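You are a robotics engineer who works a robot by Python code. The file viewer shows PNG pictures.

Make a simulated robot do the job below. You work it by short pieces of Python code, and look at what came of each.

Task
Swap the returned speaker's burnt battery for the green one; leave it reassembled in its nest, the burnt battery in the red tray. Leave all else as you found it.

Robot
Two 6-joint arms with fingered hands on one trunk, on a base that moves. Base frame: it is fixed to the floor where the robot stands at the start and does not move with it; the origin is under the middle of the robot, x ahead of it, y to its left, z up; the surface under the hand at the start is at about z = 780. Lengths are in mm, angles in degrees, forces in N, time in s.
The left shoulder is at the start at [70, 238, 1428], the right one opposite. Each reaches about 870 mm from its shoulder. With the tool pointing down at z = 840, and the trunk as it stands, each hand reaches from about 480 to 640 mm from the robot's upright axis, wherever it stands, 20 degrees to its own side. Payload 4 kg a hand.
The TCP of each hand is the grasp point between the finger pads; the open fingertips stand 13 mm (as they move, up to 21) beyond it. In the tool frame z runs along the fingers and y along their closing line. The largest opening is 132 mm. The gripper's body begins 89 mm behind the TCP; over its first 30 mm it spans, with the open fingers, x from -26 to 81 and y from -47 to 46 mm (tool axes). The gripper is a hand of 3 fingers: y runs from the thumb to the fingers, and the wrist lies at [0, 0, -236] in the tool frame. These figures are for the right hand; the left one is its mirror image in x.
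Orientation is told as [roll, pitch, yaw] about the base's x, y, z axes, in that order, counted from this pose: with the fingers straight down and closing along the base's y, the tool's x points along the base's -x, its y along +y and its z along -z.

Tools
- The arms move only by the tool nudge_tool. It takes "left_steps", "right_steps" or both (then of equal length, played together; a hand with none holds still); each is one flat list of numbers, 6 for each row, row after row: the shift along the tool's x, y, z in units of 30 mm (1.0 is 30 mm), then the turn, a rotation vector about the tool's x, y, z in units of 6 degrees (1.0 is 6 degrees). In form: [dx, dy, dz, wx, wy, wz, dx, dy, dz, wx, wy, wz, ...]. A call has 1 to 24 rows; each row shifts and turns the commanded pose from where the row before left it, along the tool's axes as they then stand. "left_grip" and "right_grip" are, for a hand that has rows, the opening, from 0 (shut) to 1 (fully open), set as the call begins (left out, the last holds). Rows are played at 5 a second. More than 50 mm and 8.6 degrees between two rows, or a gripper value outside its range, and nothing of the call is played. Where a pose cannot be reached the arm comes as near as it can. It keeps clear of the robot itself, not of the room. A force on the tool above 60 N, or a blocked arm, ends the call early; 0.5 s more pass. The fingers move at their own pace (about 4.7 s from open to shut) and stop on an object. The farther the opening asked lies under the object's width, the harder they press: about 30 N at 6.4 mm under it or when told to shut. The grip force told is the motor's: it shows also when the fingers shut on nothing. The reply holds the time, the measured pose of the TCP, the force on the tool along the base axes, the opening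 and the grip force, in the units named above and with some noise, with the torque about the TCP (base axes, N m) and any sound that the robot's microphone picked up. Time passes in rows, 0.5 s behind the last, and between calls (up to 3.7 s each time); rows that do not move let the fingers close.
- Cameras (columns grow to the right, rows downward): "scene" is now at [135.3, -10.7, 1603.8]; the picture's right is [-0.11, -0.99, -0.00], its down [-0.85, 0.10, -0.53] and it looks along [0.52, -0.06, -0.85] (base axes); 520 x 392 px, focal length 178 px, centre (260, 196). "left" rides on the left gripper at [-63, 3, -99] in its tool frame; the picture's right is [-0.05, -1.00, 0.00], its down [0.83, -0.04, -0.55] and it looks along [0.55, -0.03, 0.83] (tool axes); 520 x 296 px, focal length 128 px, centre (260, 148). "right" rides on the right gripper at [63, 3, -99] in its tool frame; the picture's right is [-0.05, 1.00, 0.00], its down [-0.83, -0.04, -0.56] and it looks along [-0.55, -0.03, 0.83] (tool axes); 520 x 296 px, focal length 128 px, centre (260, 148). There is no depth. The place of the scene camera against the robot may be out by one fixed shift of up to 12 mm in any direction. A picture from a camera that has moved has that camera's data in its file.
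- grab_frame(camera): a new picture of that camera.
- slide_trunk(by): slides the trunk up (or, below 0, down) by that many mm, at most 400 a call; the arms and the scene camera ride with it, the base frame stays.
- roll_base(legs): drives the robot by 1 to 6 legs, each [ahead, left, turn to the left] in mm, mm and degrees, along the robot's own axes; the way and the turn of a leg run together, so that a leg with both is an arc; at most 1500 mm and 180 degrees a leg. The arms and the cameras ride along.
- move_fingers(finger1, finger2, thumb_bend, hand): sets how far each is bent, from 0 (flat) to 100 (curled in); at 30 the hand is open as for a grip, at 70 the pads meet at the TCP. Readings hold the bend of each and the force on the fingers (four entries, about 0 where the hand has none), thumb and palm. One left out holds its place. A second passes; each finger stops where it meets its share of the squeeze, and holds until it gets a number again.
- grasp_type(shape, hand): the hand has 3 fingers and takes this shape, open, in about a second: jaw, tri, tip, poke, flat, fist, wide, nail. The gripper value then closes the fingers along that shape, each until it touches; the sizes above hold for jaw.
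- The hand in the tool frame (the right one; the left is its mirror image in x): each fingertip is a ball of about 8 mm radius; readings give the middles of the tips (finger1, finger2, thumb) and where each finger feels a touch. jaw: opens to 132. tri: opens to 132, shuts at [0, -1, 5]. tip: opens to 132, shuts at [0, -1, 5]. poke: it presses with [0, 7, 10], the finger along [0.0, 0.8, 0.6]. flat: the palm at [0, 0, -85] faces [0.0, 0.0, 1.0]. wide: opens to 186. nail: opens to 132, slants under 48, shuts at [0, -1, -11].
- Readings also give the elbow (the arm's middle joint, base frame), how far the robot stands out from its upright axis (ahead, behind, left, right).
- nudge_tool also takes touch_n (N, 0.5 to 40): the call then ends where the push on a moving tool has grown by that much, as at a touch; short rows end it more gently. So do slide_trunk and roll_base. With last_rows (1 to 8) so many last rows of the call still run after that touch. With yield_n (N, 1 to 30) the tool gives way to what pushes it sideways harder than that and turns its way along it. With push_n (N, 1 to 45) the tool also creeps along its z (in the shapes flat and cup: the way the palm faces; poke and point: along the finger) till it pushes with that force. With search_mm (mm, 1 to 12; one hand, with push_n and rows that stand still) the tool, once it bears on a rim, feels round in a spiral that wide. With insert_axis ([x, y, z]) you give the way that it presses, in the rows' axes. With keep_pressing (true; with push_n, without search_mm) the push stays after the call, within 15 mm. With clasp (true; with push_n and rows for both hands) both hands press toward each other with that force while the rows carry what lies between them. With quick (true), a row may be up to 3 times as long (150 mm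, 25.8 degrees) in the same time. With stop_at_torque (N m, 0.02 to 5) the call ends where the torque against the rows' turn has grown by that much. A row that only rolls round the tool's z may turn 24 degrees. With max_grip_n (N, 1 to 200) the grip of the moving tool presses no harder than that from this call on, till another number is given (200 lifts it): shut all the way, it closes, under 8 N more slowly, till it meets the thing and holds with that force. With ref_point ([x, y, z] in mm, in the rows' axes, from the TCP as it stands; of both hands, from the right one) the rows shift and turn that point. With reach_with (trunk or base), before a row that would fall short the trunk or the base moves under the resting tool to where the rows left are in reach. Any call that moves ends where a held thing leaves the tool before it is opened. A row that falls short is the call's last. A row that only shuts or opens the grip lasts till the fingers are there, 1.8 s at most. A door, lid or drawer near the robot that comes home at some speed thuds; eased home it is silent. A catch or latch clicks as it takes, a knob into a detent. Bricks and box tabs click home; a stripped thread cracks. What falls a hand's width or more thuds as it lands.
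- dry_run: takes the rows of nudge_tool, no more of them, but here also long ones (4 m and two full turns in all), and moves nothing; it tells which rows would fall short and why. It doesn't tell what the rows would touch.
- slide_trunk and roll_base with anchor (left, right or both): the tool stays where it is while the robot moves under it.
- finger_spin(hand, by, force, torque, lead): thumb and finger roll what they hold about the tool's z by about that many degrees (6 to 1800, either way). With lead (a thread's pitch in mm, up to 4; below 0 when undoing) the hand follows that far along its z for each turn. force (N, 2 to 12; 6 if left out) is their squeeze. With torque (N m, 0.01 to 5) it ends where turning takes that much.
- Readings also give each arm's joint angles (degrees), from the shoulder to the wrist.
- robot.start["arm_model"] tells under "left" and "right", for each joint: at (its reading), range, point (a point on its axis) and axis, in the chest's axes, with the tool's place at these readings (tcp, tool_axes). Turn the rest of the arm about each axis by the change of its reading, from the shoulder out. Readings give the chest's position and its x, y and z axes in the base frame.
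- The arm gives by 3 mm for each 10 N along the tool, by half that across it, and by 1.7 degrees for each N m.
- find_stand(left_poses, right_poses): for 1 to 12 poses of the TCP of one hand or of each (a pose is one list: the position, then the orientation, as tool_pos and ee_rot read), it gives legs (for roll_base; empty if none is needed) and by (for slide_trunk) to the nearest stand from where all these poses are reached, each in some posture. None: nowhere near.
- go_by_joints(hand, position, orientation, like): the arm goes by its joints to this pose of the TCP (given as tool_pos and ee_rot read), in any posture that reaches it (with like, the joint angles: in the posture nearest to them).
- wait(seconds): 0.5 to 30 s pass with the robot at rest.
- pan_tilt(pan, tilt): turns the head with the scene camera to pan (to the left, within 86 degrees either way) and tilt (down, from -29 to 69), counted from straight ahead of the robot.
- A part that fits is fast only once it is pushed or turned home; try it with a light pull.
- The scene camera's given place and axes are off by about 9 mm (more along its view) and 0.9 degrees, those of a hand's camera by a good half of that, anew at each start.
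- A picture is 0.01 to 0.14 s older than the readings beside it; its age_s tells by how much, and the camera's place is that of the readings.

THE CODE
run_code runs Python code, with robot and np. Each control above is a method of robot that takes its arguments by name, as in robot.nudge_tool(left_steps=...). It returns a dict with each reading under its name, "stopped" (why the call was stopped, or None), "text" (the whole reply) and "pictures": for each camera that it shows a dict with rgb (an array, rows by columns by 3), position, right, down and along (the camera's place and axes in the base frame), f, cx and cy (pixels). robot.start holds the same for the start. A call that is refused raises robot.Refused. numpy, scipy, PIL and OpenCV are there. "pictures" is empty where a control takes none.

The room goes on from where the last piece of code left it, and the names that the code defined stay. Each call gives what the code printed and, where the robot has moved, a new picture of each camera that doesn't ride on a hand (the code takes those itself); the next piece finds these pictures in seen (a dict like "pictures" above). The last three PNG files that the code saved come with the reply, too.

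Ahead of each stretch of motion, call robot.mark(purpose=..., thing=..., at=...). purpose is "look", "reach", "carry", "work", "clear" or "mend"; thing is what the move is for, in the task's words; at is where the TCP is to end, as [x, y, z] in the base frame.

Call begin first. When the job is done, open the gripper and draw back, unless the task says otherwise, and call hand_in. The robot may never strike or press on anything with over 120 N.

Request:
begin()

```text
The code runs in /workdir/runs/start0.
time: 0.0
left_tool_pos: [616.3, 73.9, 1032.7]
left_ee_rot: [0.1, 0.0, -0.1]
left_contact_force: [0.1, 0.3, -0.3]
left_torque: [0.02, 0.02, 0.03]
left_finger_gap: 131.9
left_grip_force: 0.0
left_shape: jaw
left_bend: [30.0, 30.0, 30.0]
left_finger forces: [0.0, 0.0, 0.1, 0.0, 0.1, 0.0]
left_fingertips: [[-11.5, 73.6, 5.5], [12.2, 73.9, 5.3], [-0.2, -74.5, 3.4]]
left_joint angles: [44.8, -18.3, 0.0, 56.3, -13.2, -102.2, 100.3]
left_elbow: [306.6, 133.4, 1234.2]
right_tool_pos: [364.8, -330.5, 973.8]
right_ee_rot: [-0.1, 0.1, 0.0]
right_contact_force: [0.0, -0.8, 0.3]
right_torque: [-0.03, 0.01, -0.04]
right_finger_gap: 131.7
right_grip_force: 0.0
right_shape: jaw
right_bend: [30.0, 30.0, 30.0]
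right_finger forces: [0.1, 0.0, 0.0, 0.1, 0.0, 0.0]
right_fingertips: [[11.9, 74.2, 4.9], [-12.2, 74.2, 5.3], [-0.4, -75.0, 4.9]]
right_joint angles: [-8.4, 28.1, 0.0, 119.2, 29.2, -107.3, -76.1]
right_elbow: [58.9, -388.6, 1144.4]
trunk travel left (down, up): [-873.0, 67.0]
robot x, y, heading: [-1.3, 1.5, -0.0]
stands out: [704.0, 235.0, 306.0, 460.0]
chest position: [2.2, -1.6, 1427.7]
chest axes: [[1.0, 0.0, -0.0024], [0.0, 1.0, 0.001], [0.0024, -0.001, 1.0]]
head pan, tilt: [-6.4, 58.1]
at 0 s; pictures: scene
```

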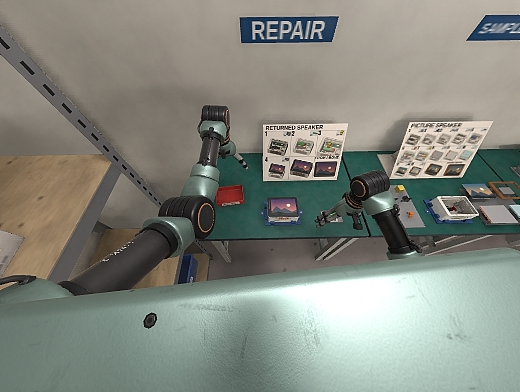

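```python
from PIL import Image
import json
print(robot.start.keys())
print(robot.start['text'])
print(json.dumps(robot.start['arm_model'],default=str))
def show(p,name,box=None,s=3):
    im=Image.fromarray(np.asarray(p['rgb']).astype(np.uint8))
    if box: im=im.crop(box)
    im=im.resize((int(im.width*s),int(im.height*s)),Image.LANCZOS); im.save(name)
P={}
for c in ['scene','left','right']:
    r=robot.grab_frame(camera=c); P[c]=r['pictures'][c]
    print({k:v for k,v in P[c].items() if k!='rgb'})
show(P['scene'],'a.png',(200,100,440,260),6)
show(P['left'],'b.png',None,3)
show(P['right'],'c.png',None,3)
```

```text
dict_keys(['stopped', 'text', 'time', 'left_tool_pos', 'left_ee_rot', 'left_contact_force', 'left_torque', 'left_finger_gap', 'left_grip_force', 'left_shape', 'left_bend', 'left_finger forces', 'left_fingertips', 'left_joint angles', 'left_elbow', 'right_tool_pos', 'right_ee_rot', 'right_contact_force', 'right_torque', 'right_finger_gap', 'right_grip_force', 'right_shape', 'right_bend', 'right_finger forces', 'right_fingertips', 'right_joint angles', 'right_elbow', 'trunk travel left (down, up)', 'robot x, y, heading', 'stands out', 'chest position', 'chest axes', 'head pan, tilt', 'pictures', 'arm_model'])
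time: 0.0
left_tool_pos: [616.3, 73.9, 1032.7]
left_ee_rot: [0.1, 0.0, -0.1]
left_contact_force: [0.1, 0.3, -0.3]
left_torque: [0.02, 0.02, 0.03]
left_finger_gap: 131.9
left_grip_force: 0.0
left_shape: jaw
left_bend: [30.0, 30.0, 30.0]
left_finger forces: [0.0, 0.0, 0.1, 0.0, 0.1, 0.0]
left_fingertips: [[-11.5, 73.6, 5.5], [12.2, 73.9, 5.3], [-0.2, -74.5, 3.4]]
left_joint angles: [44.8, -18.3, 0.0, 56.3, -13.2, -102.2, 100.3]
left_elbow: [306.6, 133.4, 1234.2]
right_tool_pos: [364.8, -330.5, 973.8]
right_ee_rot: [-0.1, 0.1, 0.0]
right_contact_force: [0.0, -0.8, 0.3]
right_torque: [-0.03, 0.01, -0.04]
right_finger_gap: 131.7
right_grip_force: 0.0
right_shape: jaw
right_bend: [30.0, 30.0, 30.0]
right_finger forces: [0.1, 0.0, 0.0, 0.1, 0.0, 0.0]
right_fingertips: [[11.9, 74.2, 4.9], [-12.2, 74.2, 5.3], [-0.4, -75.0, 4.9]]
right_joint angles: [-8.4, 28.1, 0.0, 119.2, 29.2, -107.3, -76.1]
right_elbow: [58.9, -388.6, 1144.4]
trunk travel left (down, up): [-873.0, 67.0]
robot x, y, heading: [-1.3, 1.5, -0.0]
stands out: [704.0, 235.0, 306.0, 460.0]
chest position: [2.2, -1.6, 1427.7]
chest axes: [[1.0, 0.0, -0.0024], [0.0, 1.0, 0.001], [0.0024, -0.001, 1.0]]
head pan, tilt: [-6.4, 58.1]
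{"left": {"at": [44.81, -18.34, 0.0, 56.3, -13.23, -102.21, 100.27], "range": [[-66.0, 170.0], [-23.0, 147.0], [0.0, 0.0], [2.0, 144.0], [-164.0, 164.0], [-115.0, 115.0], [-172.0, 172.0]], "point": [[66.6, 169.3, 0.4], [66.6, 239.1, 0.4], [131.0, 208.7, -64.2], [302.7, 138.0, -193.7], [404.6, 112.6, -200.5], [610.7, 75.2, -154.3], [610.9, 75.1, -209.3]], "axis": [[0.0, -1.0, 0.001], [0.7078, 0.0007, 0.7065], [0.0, 0.0, 0.0], [-0.2223, -0.949, 0.2236], [-0.9609, 0.1744, -0.2152], [-0.1786, -0.9839, 0.0002], [-0.0037, 0.0008, 1.0]], "slides": [false, false, false, false, false, false, false], "tcp": [611.6, 75.0, -390.6], "tool_axes": [[-1.0, 0.0003, -0.0037], [0.0003, 1.0, -0.0008], [0.0037, -0.0008, -1.0]]}, "right": {"at": [-8.37, 28.1, 0.0, 119.17, 29.19, -107.31, -76.13], "range": [[-66.0, 170.0], [-23.0, 147.0], [0.0, 0.0], [2.0, 144.0], [-164.0, 164.0], [-115.0, 115.0], [-172.0, 172.0]], "point": [[66.6, -166.5, 0.8], [66.6, -236.3, 0.8], [54.4, -281.7, -83.1], [55.7, -387.5, -283.1], [160.3, -376.7, -277.7], [358.9, -327.4, -213.3], [359.1, -327.4, -268.3]], "axis": [[0.0, -1.0, 0.001], [-0.9897, 0.0001, 0.1431], [0.0, 0.0, 0.0], [0.0674, -0.8817, 0.467], [0.9257, 0.2299, 0.3003], [0.2404, -0.9707, 0.002], [0.0034, -0.0013, -1.0]], "slides": [false, false, false, false, false, false, false], "tcp": [359.7, -327.7, -449.6], "tool_axes": [[-1.0, -0.0006, -0.0034], [-0.0006, 1.0, -0.0013], [0.0034, -0.0013, -1.0]]}}
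{'position': array([ 135.3,  -10.7, 1603.8]), 'right': array([-1.117e-01, -9.937e-01, -7.000e-04]), 'down': array([-0.8451,  0.0953, -0.526 ]), 'along': array([ 0.5228, -0.0581, -0.8505]), 'f': 178.3, 'cx': 260.0, 'cy': 196.0, 'age_s': 0.129}
{'position': array([ 679.3,   76.9, 1134.7]), 'right': array([ 0.0515, -0.9987, -0.0011]), 'down': array([-0.8307, -0.0434,  0.5551]), 'along': array([-0.5544, -0.0278, -0.8317]), 'f': 127.5, 'cx': 260.0, 'cy': 148.0, 'age_s': 0.126}
{'position': array([ 302.8, -325.7, 1075. ]), 'right': array([0.0525, 0.9986, 0.0012]), 'down': array([ 0.832 , -0.0445,  0.553 ]), 'along': array([ 0.5523, -0.028 , -0.8332]), 'f': 127.5, 'cx': 260.0, 'cy': 148.0, 'age_s': 0.118}
at 0 s; pictures: a.png, b.png, c.png
```

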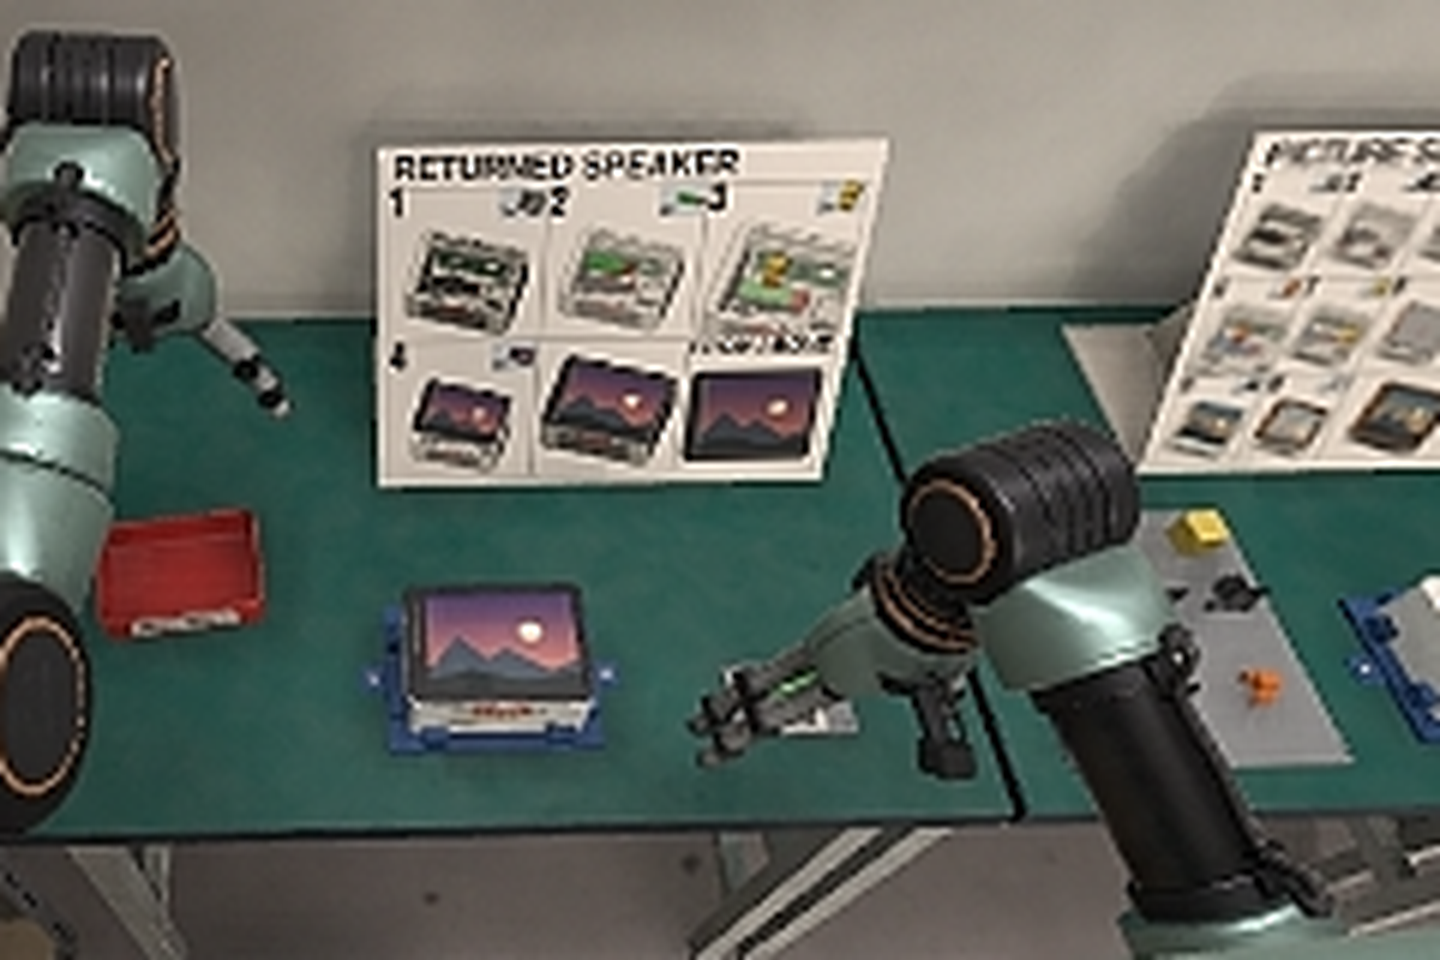

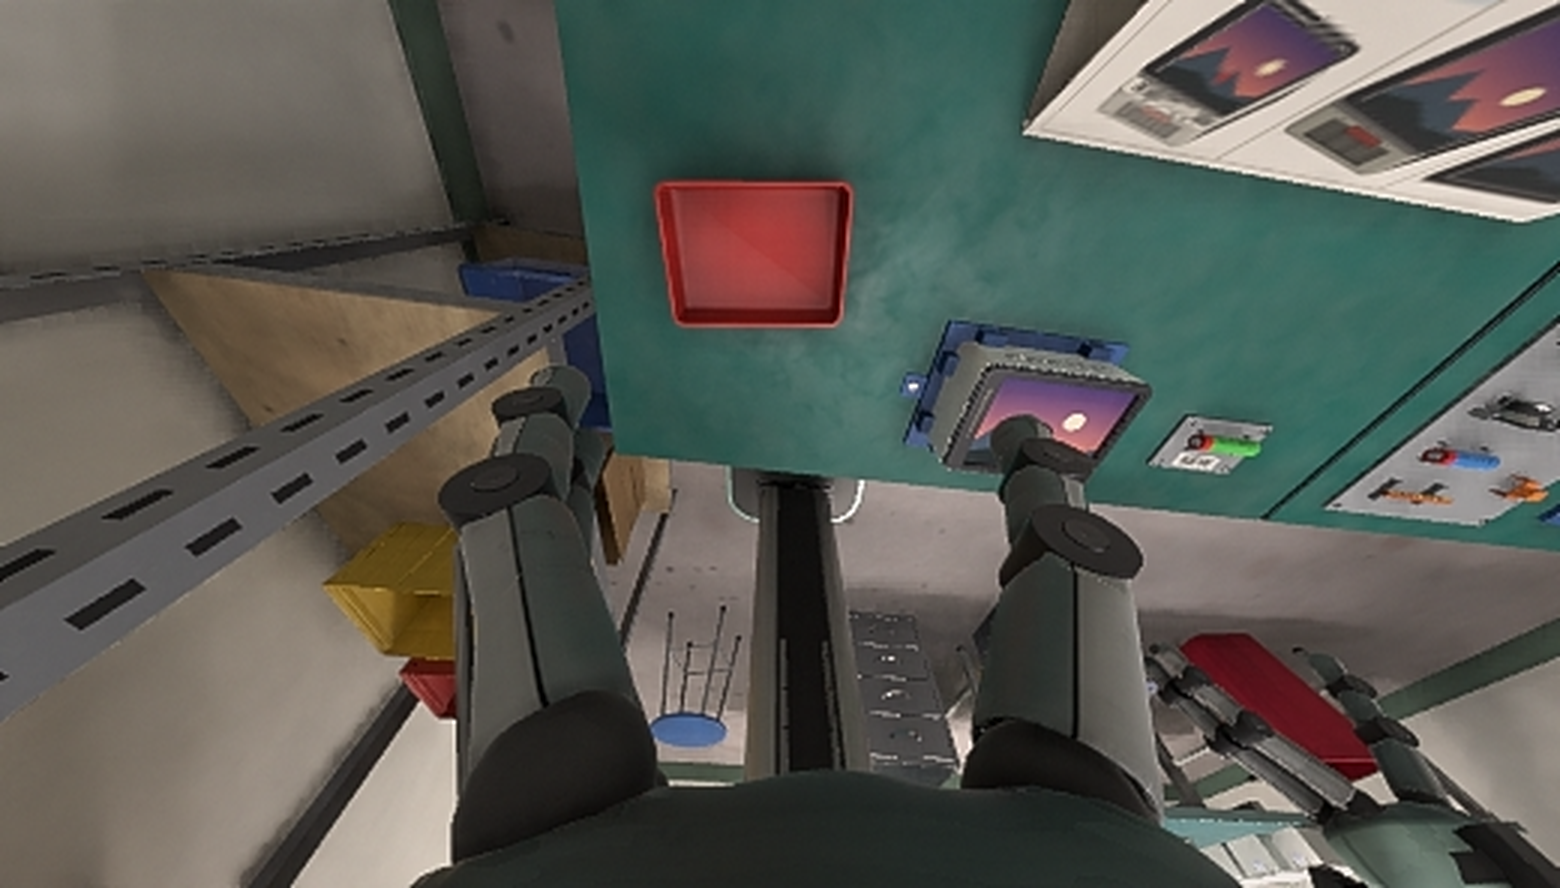

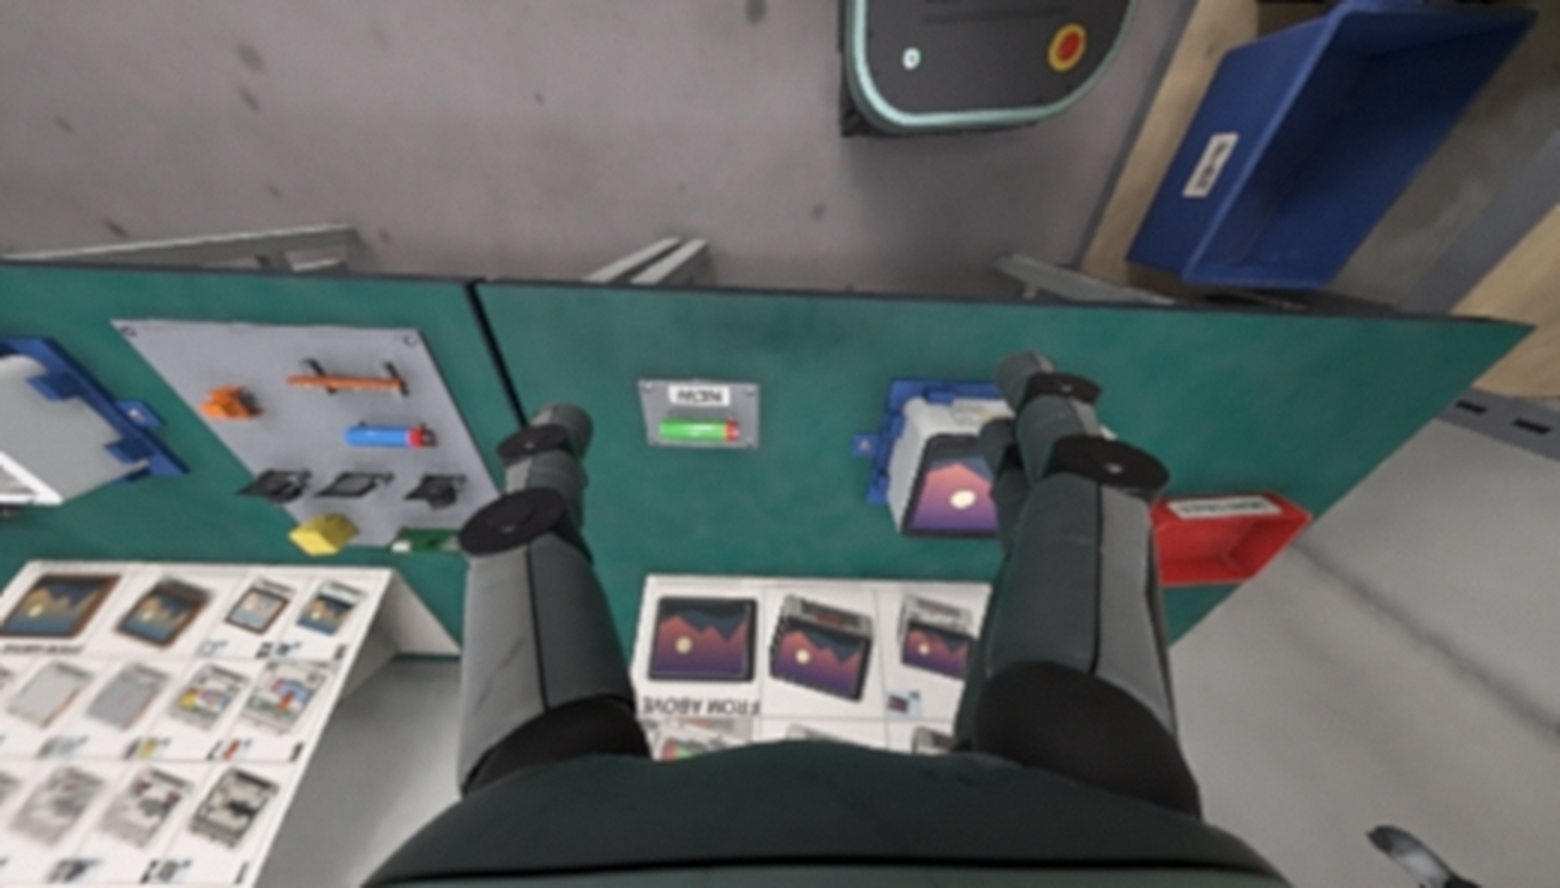

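```python
import cv2
def avg(c,n=12):
    ps=[robot.grab_frame(camera=c)['pictures'][c] for i in range(n)]
    p=dict(ps[-1]); p['rgb']=np.mean([np.asarray(q['rgb']).astype(float) for q in ps],0)
    for k in ['position','right','down','along']: p[k]=np.mean([q[k] for q in ps],0)
    return p
def ray(p,u,v):
    d=p['along']+p['right']*(u-p['cx'])/p['f']+p['down']*(v-p['cy'])/p['f']; return d/np.linalg.norm(d)
def onz(p,u,v,z):
    d=ray(p,u,v); return p['position']+d*(z-p['position'][2])/d[2]
def proj(p,X):
    d=np.asarray(X,float)-p['position']; w=d@p['along']
    return np.array([p['cx']+p['f']*(d@p['right'])/w,p['cy']+p['f']*(d@p['down'])/w]).T
def tri(obs):
    A=np.zeros((3,3));b=np.zeros(3)
    for p,u,v in obs:
        d=ray(p,u,v);M=np.eye(3)-np.outer(d,d);A+=M;b+=M@p['position']
    X=np.linalg.solve(A,b)
    return X,[np.round(proj(p,X)-[u,v],1) for p,u,v in obs]
from PIL import ImageDraw
def show(p,name,box=None,s=3,grid=10,rot=False,gamma=1.0,pts=None):
    a=np.clip(np.asarray(p['rgb']).astype(float),0,255)
    a=255*(a/255)**gamma
    if box is None: box=(0,0,a.shape[1],a.shape[0])
    a=a[box[1]:box[3],box[0]:box[2]].astype(np.float32)
    a=cv2.resize(a,None,fx=s,fy=s,interpolation=cv2.INTER_CUBIC)
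    im=Image.fromarray(np.clip(a,0,255).astype(np.uint8))
    d=ImageDraw.Draw(im)
    if pts is not None:
        for X in pts:
            u,v=proj(p,X); x=(u-box[0])*s;y=(v-box[1])*s
            d.line([x-5,y,x+5,y],fill=(0,255,255));d.line([x,y-5,x,y+5],fill=(0,255,255))
    if grid and not rot:
        for u in range((box[0]//grid+1)*grid,box[2],grid):
            x=(u-box[0])*s; d.line([x,0,x,8],fill=(255,255,0)); d.text((x+2,8),str(u),fill=(255,255,0))
        for v in range((box[1]//grid+1)*grid,box[3],grid):
            y=(v-box[1])*s; d.line([0,y,8,y],fill=(255,255,0)); d.text((10,y-4),str(v),fill=(255,255,0))
    if rot: im=im.rotate(180)
    im.save(name)
S0=avg('scene',16);L0=avg('left',16);R0=avg('right',16)
show(S0,'a.png',(255,118,355,186),15)
show(S0,'b.png',(252,185,316,233),22,grid=5)
show(L0,'c.png',(292,95,432,175),11)
```

```text
at 0 s; pictures: a.png, b.png, c.png
```

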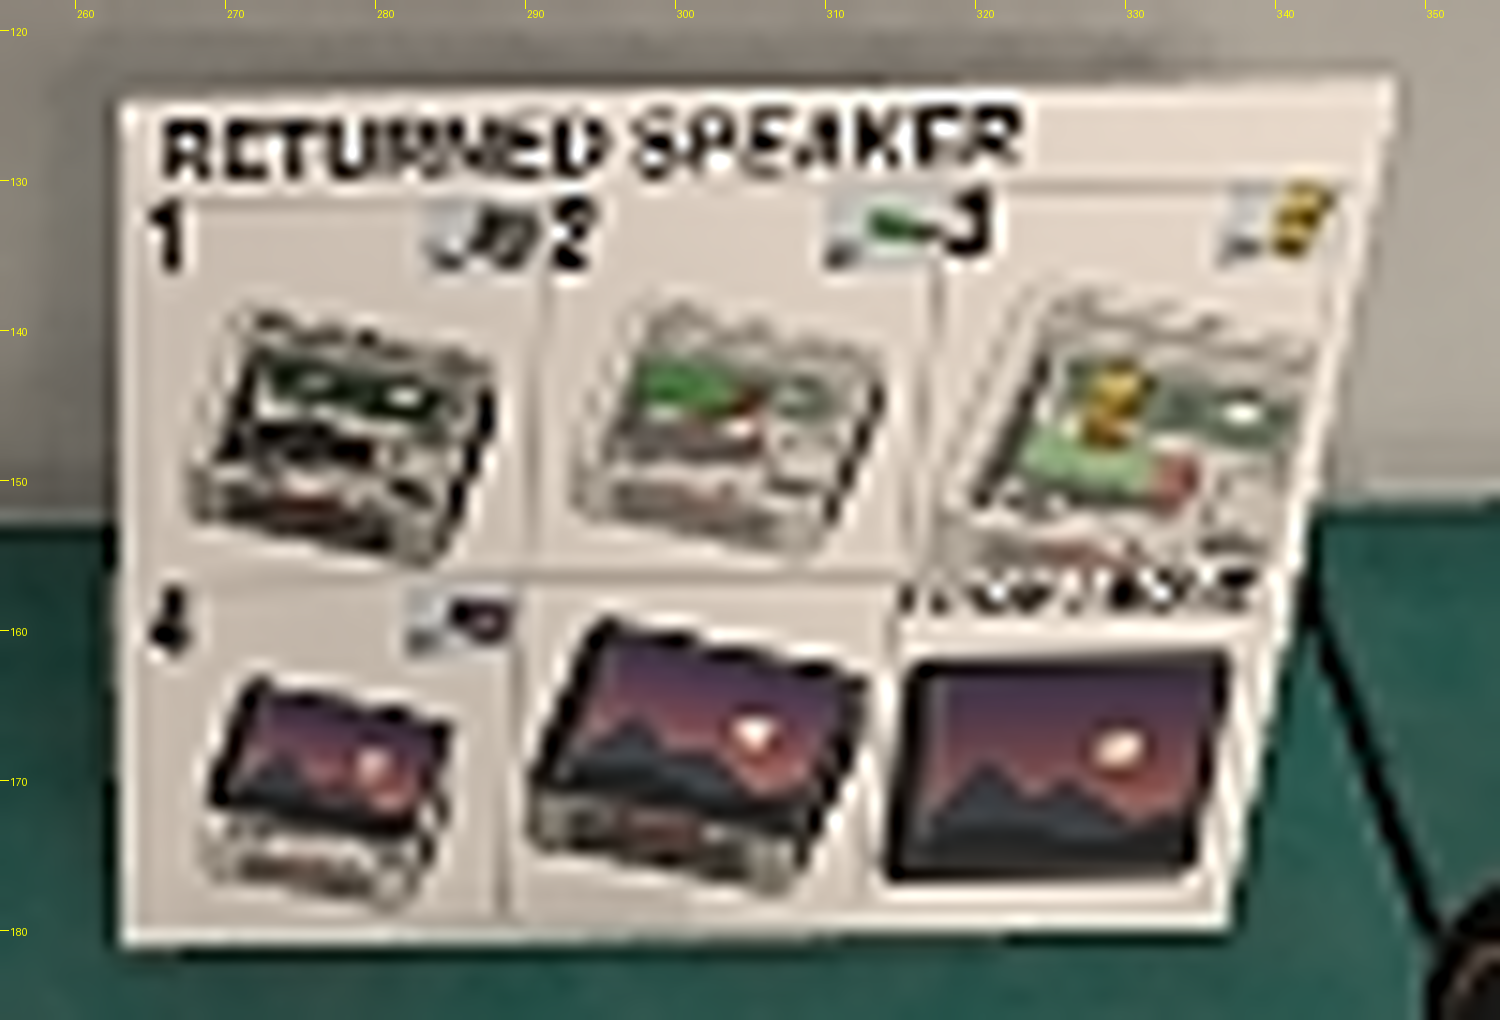

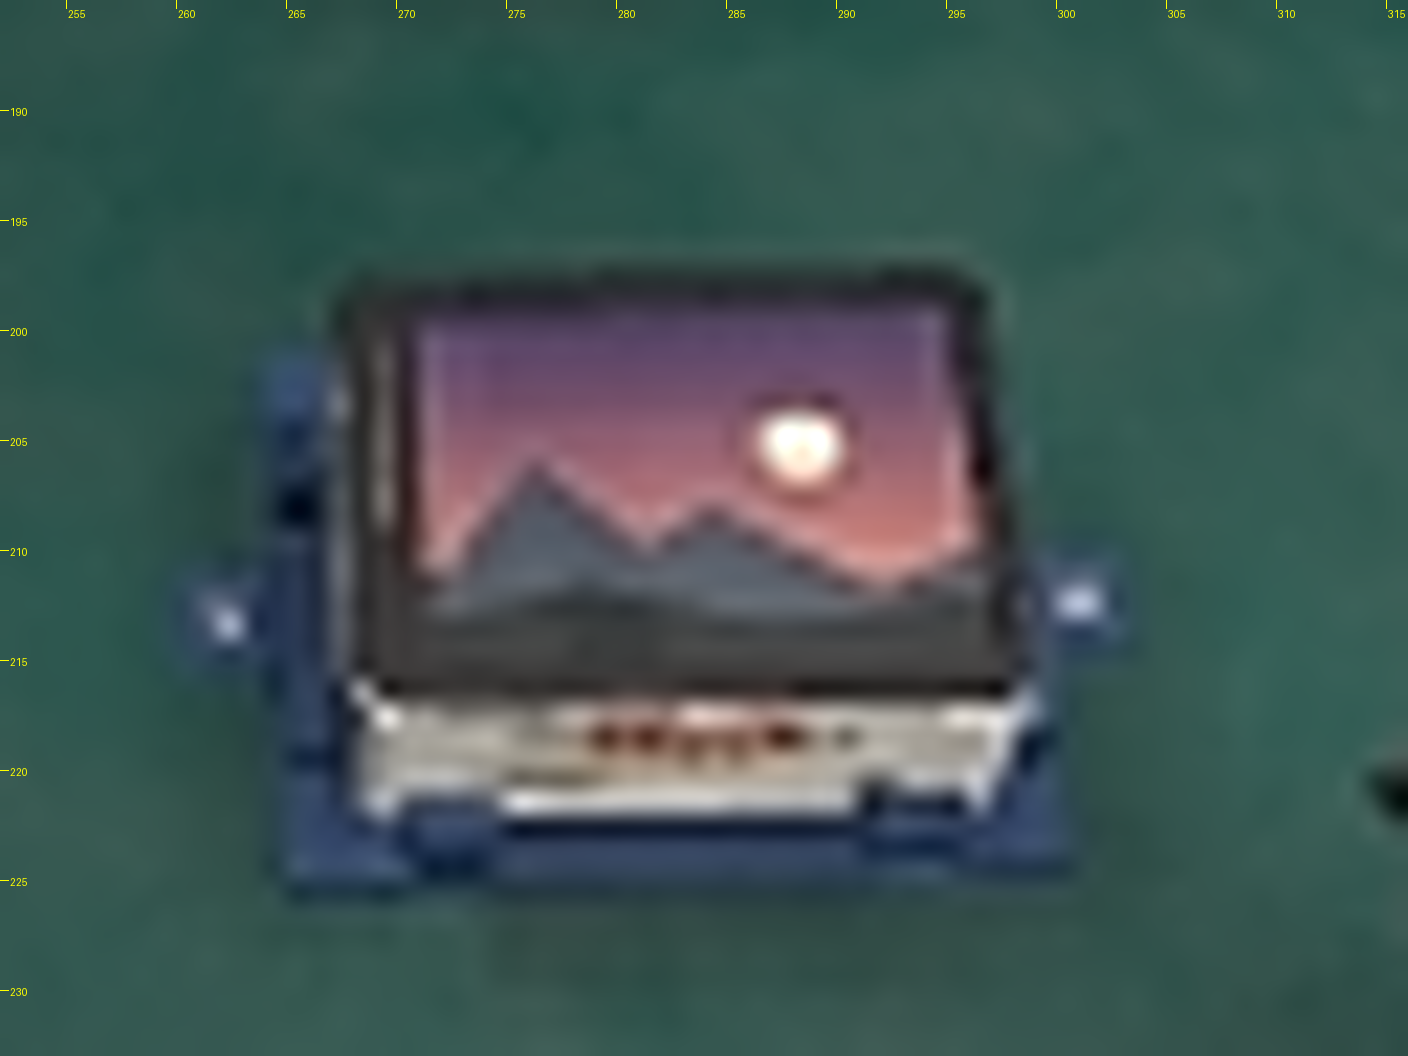

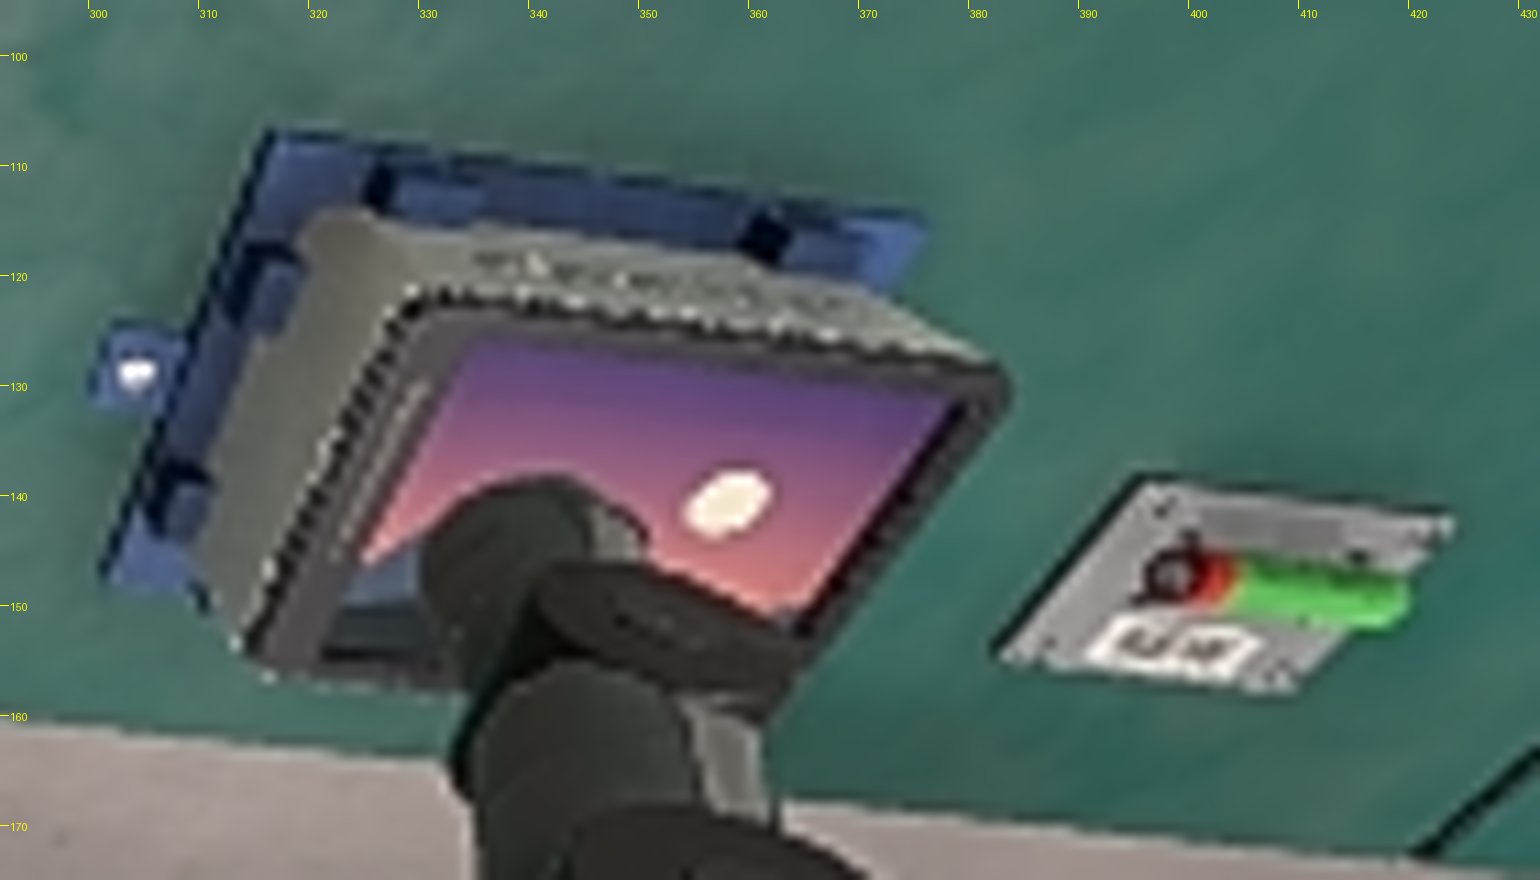

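```python
show(R0,'a.png',(205,112,345,190),11)
show(R0,'b.png',(205,185,345,260),11,rot=True)
show(L0,'c.png',(335,0,520,85),8)
print('sun',tri([(S0,288.4,205.2),(L0,358.2,140.7),(R0,321,166)]))
print('screw L',tri([(S0,262.3,213.3),(L0,304.4,128.8)]))
print('screw R',tri([(S0,301,212.3),(R0,288.3,148)]))
```

```text
sun (array([ 524.31029272, -189.83154647,  845.38282159]), [array([-0.4,  1.8]), array([ 0.6, -0.4]), array([-0.5,  3.1])])
screw L (array([527.72669936, -62.97829233, 795.68009543]), [array([-0.6,  0.3]), array([ 1.2, -0.2])])
screw R (array([ 509.03614153, -259.97440839,  784.77657804]), [array([-0.4,  1.6]), array([-0.9,  2.9])])
at 0 s; pictures: a.png, b.png, c.png
```

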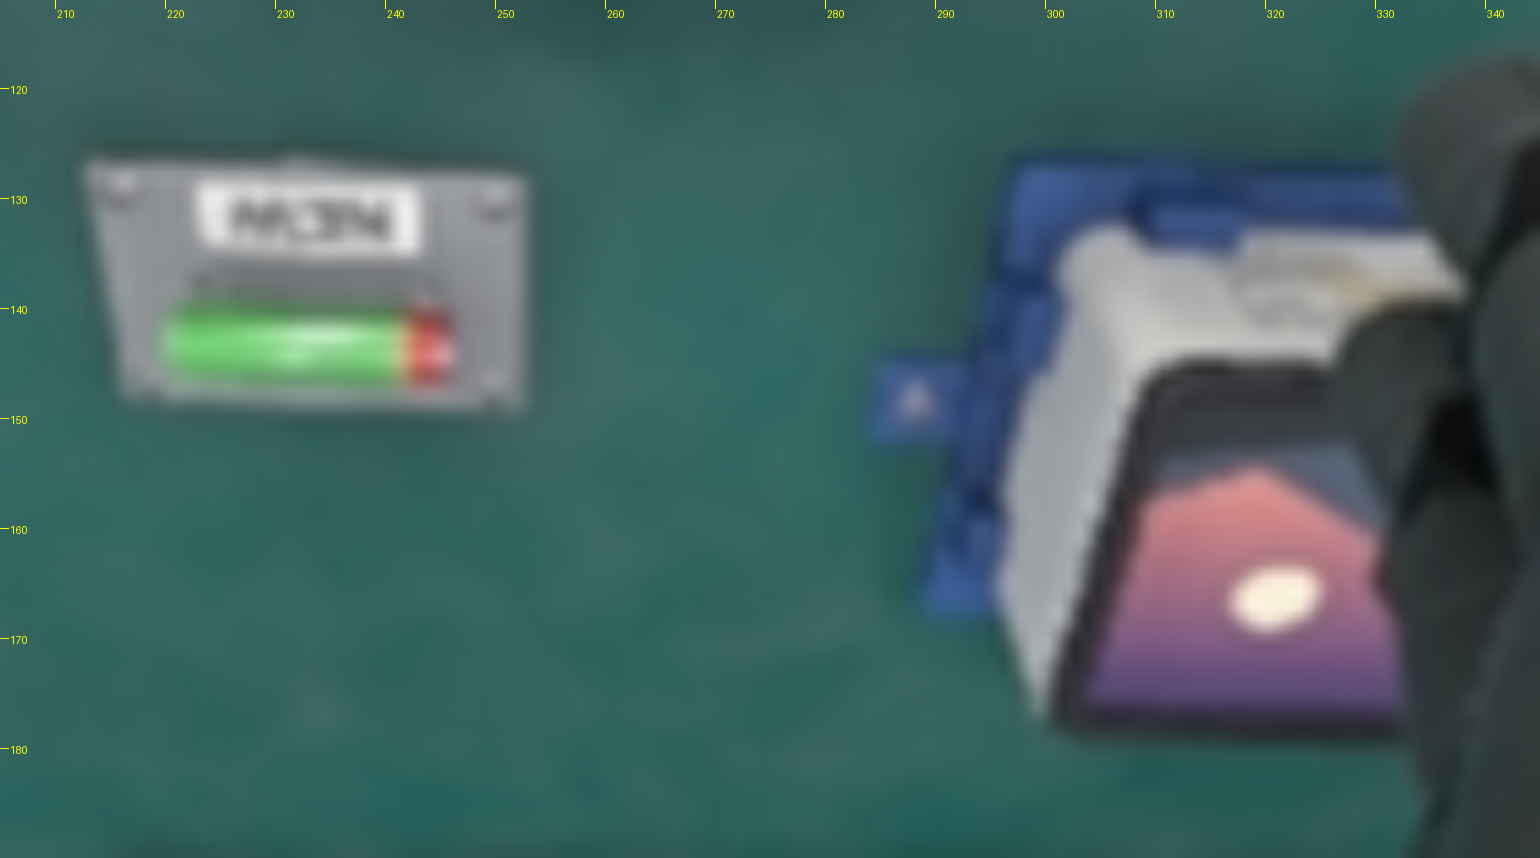

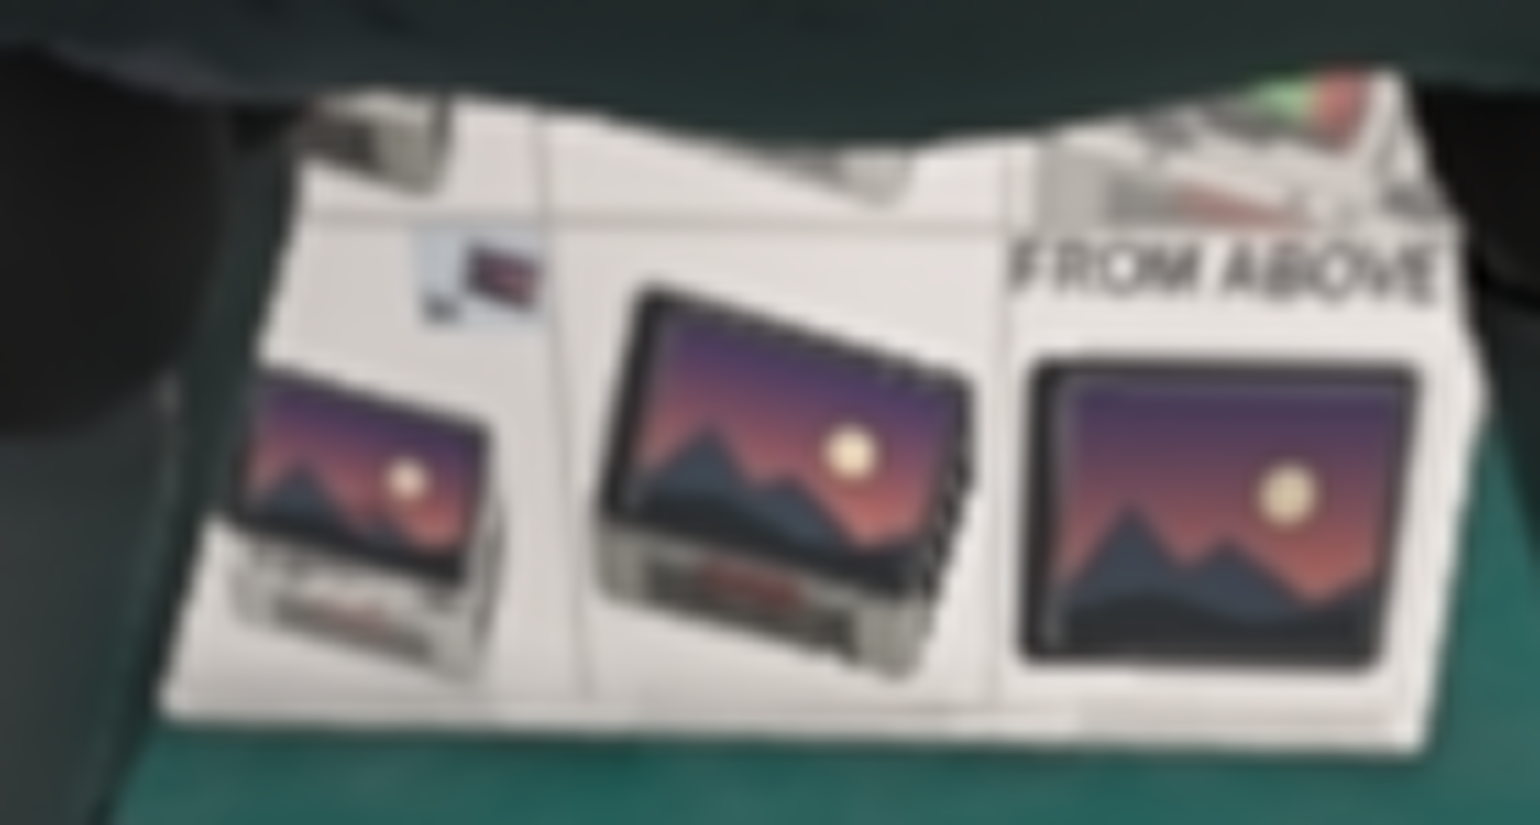

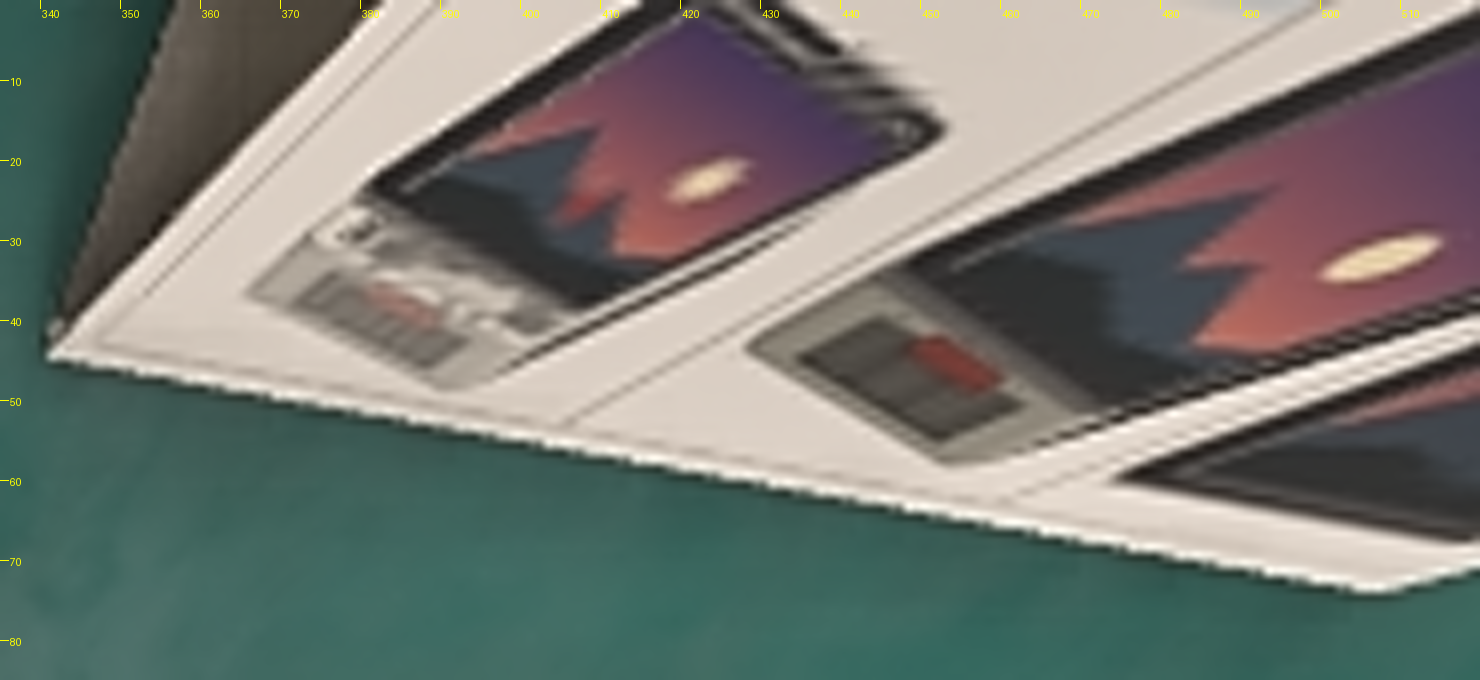

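```python
np.set_printoptions(precision=1,suppress=True,linewidth=150)
print('L lid corners',[onz(L0,u,v,845) for u,v in [(329.5,122.5),(385.5,128.5),(315,156)]])
print('L nest',[onz(L0,u,v,786) for u,v in [(317,107),(376.5,114.5),(302,148),(304.4,128.8)]])
print('R nest',[onz(R0,u,v,786) for u,v in [(297.3,127),(288.7,167.5),(288.3,148)]])
print('R lid',[onz(R0,u,v,845) for u,v in [(308.8,144.8),(299.6,179)]])
print('S lid',[onz(S0,u,v,845) for u,v in [(267.3,197.8),(296.7,197),(298.8,216),(268,216.3)]])
print('S nest',[onz(S0,u,v,786) for u,v in [(262.3,213.3),(301,212.3),(265,225),(300.8,224)]])
print('plate L',[onz(L0,u,v,782) for u,v in [(396,138.5),(424.5,142),(409.5,157.7),(382.5,154.8)]])
print('plate R',[onz(R0,u,v,782) for u,v in [(252.7,149.3),(216.3,148.2),(212.4,126.5),(252.9,128)]])
print('tray L',[onz(L0,u,v,810) for u,v in [(218,60),(285,60),(281,109),(224,109)]])
print('card L',[onz(L0,u,v,780) for u,v in [(340.6,44.5),(508,74)]])
print('card S',[onz(S0,u,v,780) for u,v in [(263,181),(337,180)]])
print('card R',[onz(R0,u,v,780) for u,v in [(330.5,194.5),(215.5,191.5)]])
from scipy.spatial.transform import Rotation as Rot
from scipy.optimize import least_squares
AM=robot.start['arm_model']
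R00=np.diag([-1.,1,-1])
def RM(rpy): return Rot.from_euler('xyz',rpy,degrees=True).as_matrix()@R00
def RPY(R): return Rot.from_matrix(R@R00.T).as_euler('xyz',degrees=True)
def fk(h,q):
    m=AM[h];R=np.eye(3);t=np.zeros(3);pts=[]
    for i in range(7):
        a=np.array(m['axis'][i]);p=np.array(m['point'][i]);pts.append(R@p+t)
        if i==2: continue
        Ri=Rot.from_rotvec(a/np.linalg.norm(a)*np.radians(q[i]-m['at'][i])).as_matrix()
        t=R@(p-Ri@p)+t;R=R@Ri
    return R@np.array(m['tcp'])+t,R@np.array(m['tool_axes']).T,pts
idx=[0,1,3,4,5,6]
def ik(h,pos,R,q0=None,chest=np.array([2.2,-1.6,1427.7]),head=0):
    m=AM[h];q0=np.array(m['at'] if q0 is None else q0,float)
    C=Rot.from_euler('z',head,degrees=True).as_matrix()
    pos=C.T@(np.array(pos)-chest);R=C.T@R
    lo=np.array(m['range'])[idx,0];hi=np.array(m['range'])[idx,1]
    def f(x):
        q=np.zeros(7);q[idx]=x;p,Rr,_=fk(h,q)
        return np.r_[p-pos,Rot.from_matrix(Rr@R.T).as_rotvec()*300]
    s=least_squares(f,np.clip(q0[idx],lo+.1,hi-.1),bounds=(lo,hi));q=np.zeros(7);q[idx]=s.x
    return q,np.linalg.norm(s.fun)
for cz in [1427,1330,1230]:
  print('chest',cz)
  for x in [420,470,520,570]:
    print(x,[(y,round(ik('left',[x,y,830],RM([0,0,0]),chest=np.array([0,0,cz]))[1])) for y in [-100,-50,0,50,100,200,300,400]])
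```

```text
L lid corners [array([568.7, -96.2, 845. ]), array([ 560.4, -240.1,  845. ]), array([467. , -90.7, 845. ])]
L nest [array([588.1, -81.9, 786. ]), array([ 576.3, -254.1,  786. ]), array([454.1, -72.6, 786. ]), array([522.6, -63.6, 786. ])]
R nest [array([ 437.5, -240.8,  786. ]), array([ 569.8, -252.3,  786. ]), array([ 498.5, -258.5,  786. ])]
R lid [array([ 452.6, -229.2,  845. ]), array([ 556.7, -236.3,  845. ])]
S lid [array([587.2, -97.4, 845. ]), array([ 575.4, -243.7,  845. ]), array([ 472. , -230.6,  845. ]), array([486.7, -87.2, 845. ])]
S nest [array([533.8, -66.6, 786. ]), array([ 517.3, -263.6,  786. ]), array([469.2, -72.3, 786. ]), array([ 454.7, -247.8,  786. ])]
plate L [array([ 502.8, -362.8,  782. ]), array([ 495.1, -462.6,  782. ]), array([ 430.8, -459.3,  782. ]), array([ 438.1, -357.7,  782. ])]
plate R [array([ 500.3, -356. ,  782. ]), array([ 491.3, -456. ,  782. ]), array([ 426.8, -450. ,  782. ]), array([ 436.2, -350.1,  782. ])]
tray L [array([679.8, 165.4, 810. ]), array([687.1,  25.1, 810. ]), array([584.7,  18.9, 810. ]), array([577.2, 163.6, 810. ])]
card L [array([721.5, -95.6, 780. ]), array([ 687.9, -519.9,  780. ])]
card S [array([740.2, -95.3, 780. ]), array([ 699.5, -518.9,  780. ])]
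card R [array([716.5, -88.2, 780. ]), array([ 676.9, -504.9,  780. ])]
chest 1427
420 [(-100, 98), (-50, 76), (0, 48), (50, 17), (100, 0), (200, 0), (300, 0), (400, 0)]
470 [(-100, 80), (-50, 49), (0, 27), (50, 0), (100, 0), (200, 0), (300, 0), (400, 0)]
520 [(-100, 71), (-50, 32), (0, 3), (50, 0), (100, 0), (200, 0), (300, 0), (400, 0)]
570 [(-100, 76), (-50, 41), (0, 21), (50, 8), (100, 0), (200, 0), (300, 0), (400, 1)]
chest 1330
420 [(-100, 139), (-50, 111), (0, 80), (50, 48), (100, 15), (200, 0), (300, 0), (400, 0)]
470 [(-100, 110), (-50, 88), (0, 59), (50, 29), (100, 0), (200, 0), (300, 0), (400, 0)]
520 [(-100, 86), (-50, 59), (0, 36), (50, 7), (100, 0), (200, 0), (300, 0), (400, 0)]
570 [(-100, 72), (-50, 35), (0, 10), (50, 0), (100, 0), (200, 0), (300, 0), (400, 0)]
chest 1230
420 [(-100, 166), (-50, 135), (0, 104), (50, 71), (100, 39), (200, 27), (300, 20), (400, 0)]
470 [(-100, 141), (-50, 113), (0, 82), (50, 50), (100, 18), (200, 22), (300, 17), (400, 0)]
520 [(-100, 109), (-50, 87), (0, 59), (50, 28), (100, 0), (200, 7), (300, 4), (400, 0)]
570 [(-100, 84), (-50, 55), (0, 33), (50, 4), (100, 0), (200, 0), (300, 0), (400, 0)]
at 0 s; pictures: none, as the robot has not moved
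```

```python
for i in range(4):
    r=robot.grab_frame(camera='right'); p=r['pictures']['right']
    print(list(r.keys()) if i==0 else '',r.get('right_tool_pos'),r.get('right_ee_rot'),p['position'],r.get('time'))
print(r['text'])
for yaw,q7 in [(86,-160),(-94,20)]:
    for pos in [[511,-163,900],[511,-163,845],[495,-150,805],[470,-405,800],[620,-330,800],[610,70,810],[600,-180,800]]:
        for cz in [1427.7,1350]:
            q,e=ik('right',pos,RM([0,0,yaw]),[20,0,0,70,0,-90,q7],chest=np.array([2.2,-1.6,cz]));print(yaw,pos,cz,q,round(e,1))
```

```text
['stopped', 'text', 'taken', 'pictures'] None None [ 302.8 -325.7 1075. ] None
 None None [ 302.8 -325.7 1075. ] None
 None None [ 302.8 -325.7 1075. ] None
 None None [ 302.8 -325.7 1075. ] None
taken
86 [511, -163, 900] 1427.7 [  18.4  -10.4    0.    75.9  -10.   -94.9 -172. ] 8.2
86 [511, -163, 900] 1350 [  20.6  -11.5    0.    86.6  -10.4 -108.2 -172. ] 17.4
86 [511, -163, 845] 1427.7 [  19.    -9.1    0.    65.4   -8.6  -84.8 -172. ] 1.2
86 [511, -163, 845] 1350 [  18.7  -10.9    0.    79.5  -10.3  -98.9 -172. ] 11.1
86 [495, -150, 805] 1427.7 [  17.9  -10.     0.    59.2   -9.7  -77.7 -170.8] 0.0
86 [495, -150, 805] 1350 [  15.4  -12.3    0.    76.4  -11.9  -92.5 -172. ] 6.5
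86 [470, -405, 800] 1427.7 [   8.7   17.2    0.    70.2   13.5  -77.4 -172. ] 58.0
86 [470, -405, 800] 1350 [   6.4   24.1    0.    84.9   23.1  -89.8 -172. ] 39.2
86 [620, -330, 800] 1427.7 [  49.9    4.4    0.     7.1   -3.7  -53.3 -172. ] 57.1
86 [620, -330, 800] 1350 [  58.9    4.6    0.     2.    -4.   -60.6 -172. ] 47.1
86 [610, 70, 810] 1427.7 [  47.9  -23.     0.     9.9  -14.7  -53.7 -151.4] 79.1
86 [610, 70, 810] 1350 [  55.4  -23.     0.     8.3   -9.7  -61.8 -152.9] 54.1
86 [600, -180, 800] 1427.7 [  47.6   -5.     0.    10.8   -3.9  -56.7 -170.3] 20.4
86 [600, -180, 800] 1350 [  40.    -5.7    0.    38.6   -4.4  -78.9 -171.5] 0.0
-94 [511, -163, 900] 1427.7 [ 17.9 -10.3   0.   76.9  -9.8 -95.1   6.3] 0.0
-94 [511, -163, 900] 1350 [  19.5  -12.1    0.    88.5  -11.9 -108.2    4.3] 0.0
-94 [511, -163, 845] 1427.7 [ 18.9  -9.    0.   65.5  -8.5 -84.9   7.7] 0.0
-94 [511, -163, 845] 1350 [ 18.  -10.8   0.   80.8 -10.3 -99.    5.8] 0.0
-94 [495, -150, 805] 1427.7 [ 17.9 -10.    0.   59.2  -9.7 -77.7   9.2] 0.0
-94 [495, -150, 805] 1350 [ 14.9 -12.1   0.   77.3 -11.7 -92.7   6.7] 0.0
-94 [470, -405, 800] 1427.7 [ 15.4  19.    0.   57.9  18.9 -75.1  -6.3] 0.0
-94 [470, -405, 800] 1350 [ 11.5  23.2   0.   76.5  22.8 -89.2  -1.3] 0.0
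-94 [620, -330, 800] 1427.7 [ 48.3   7.7   0.   10.8   5.9 -55.9  -4.8] 37.3
-94 [620, -330, 800] 1350 [ 54.7   8.3   0.   10.8   5.3 -65.8  -4.9] 2.1
-94 [610, 70, 810] 1427.7 [ 47.9 -23.    0.    9.9 -14.7 -53.7  28.6] 79.1
-94 [610, 70, 810] 1350 [ 55.4 -23.    0.    8.3  -9.7 -61.8  27.1] 54.2
-94 [600, -180, 800] 1427.7 [ 47.6  -5.    0.   10.8  -3.9 -56.7   9.7] 20.4
-94 [600, -180, 800] 1350 [ 40.   -5.7   0.   38.6  -4.4 -78.9   8.5] 0.0
at 0 s; pictures: none, as the robot has not moved
```

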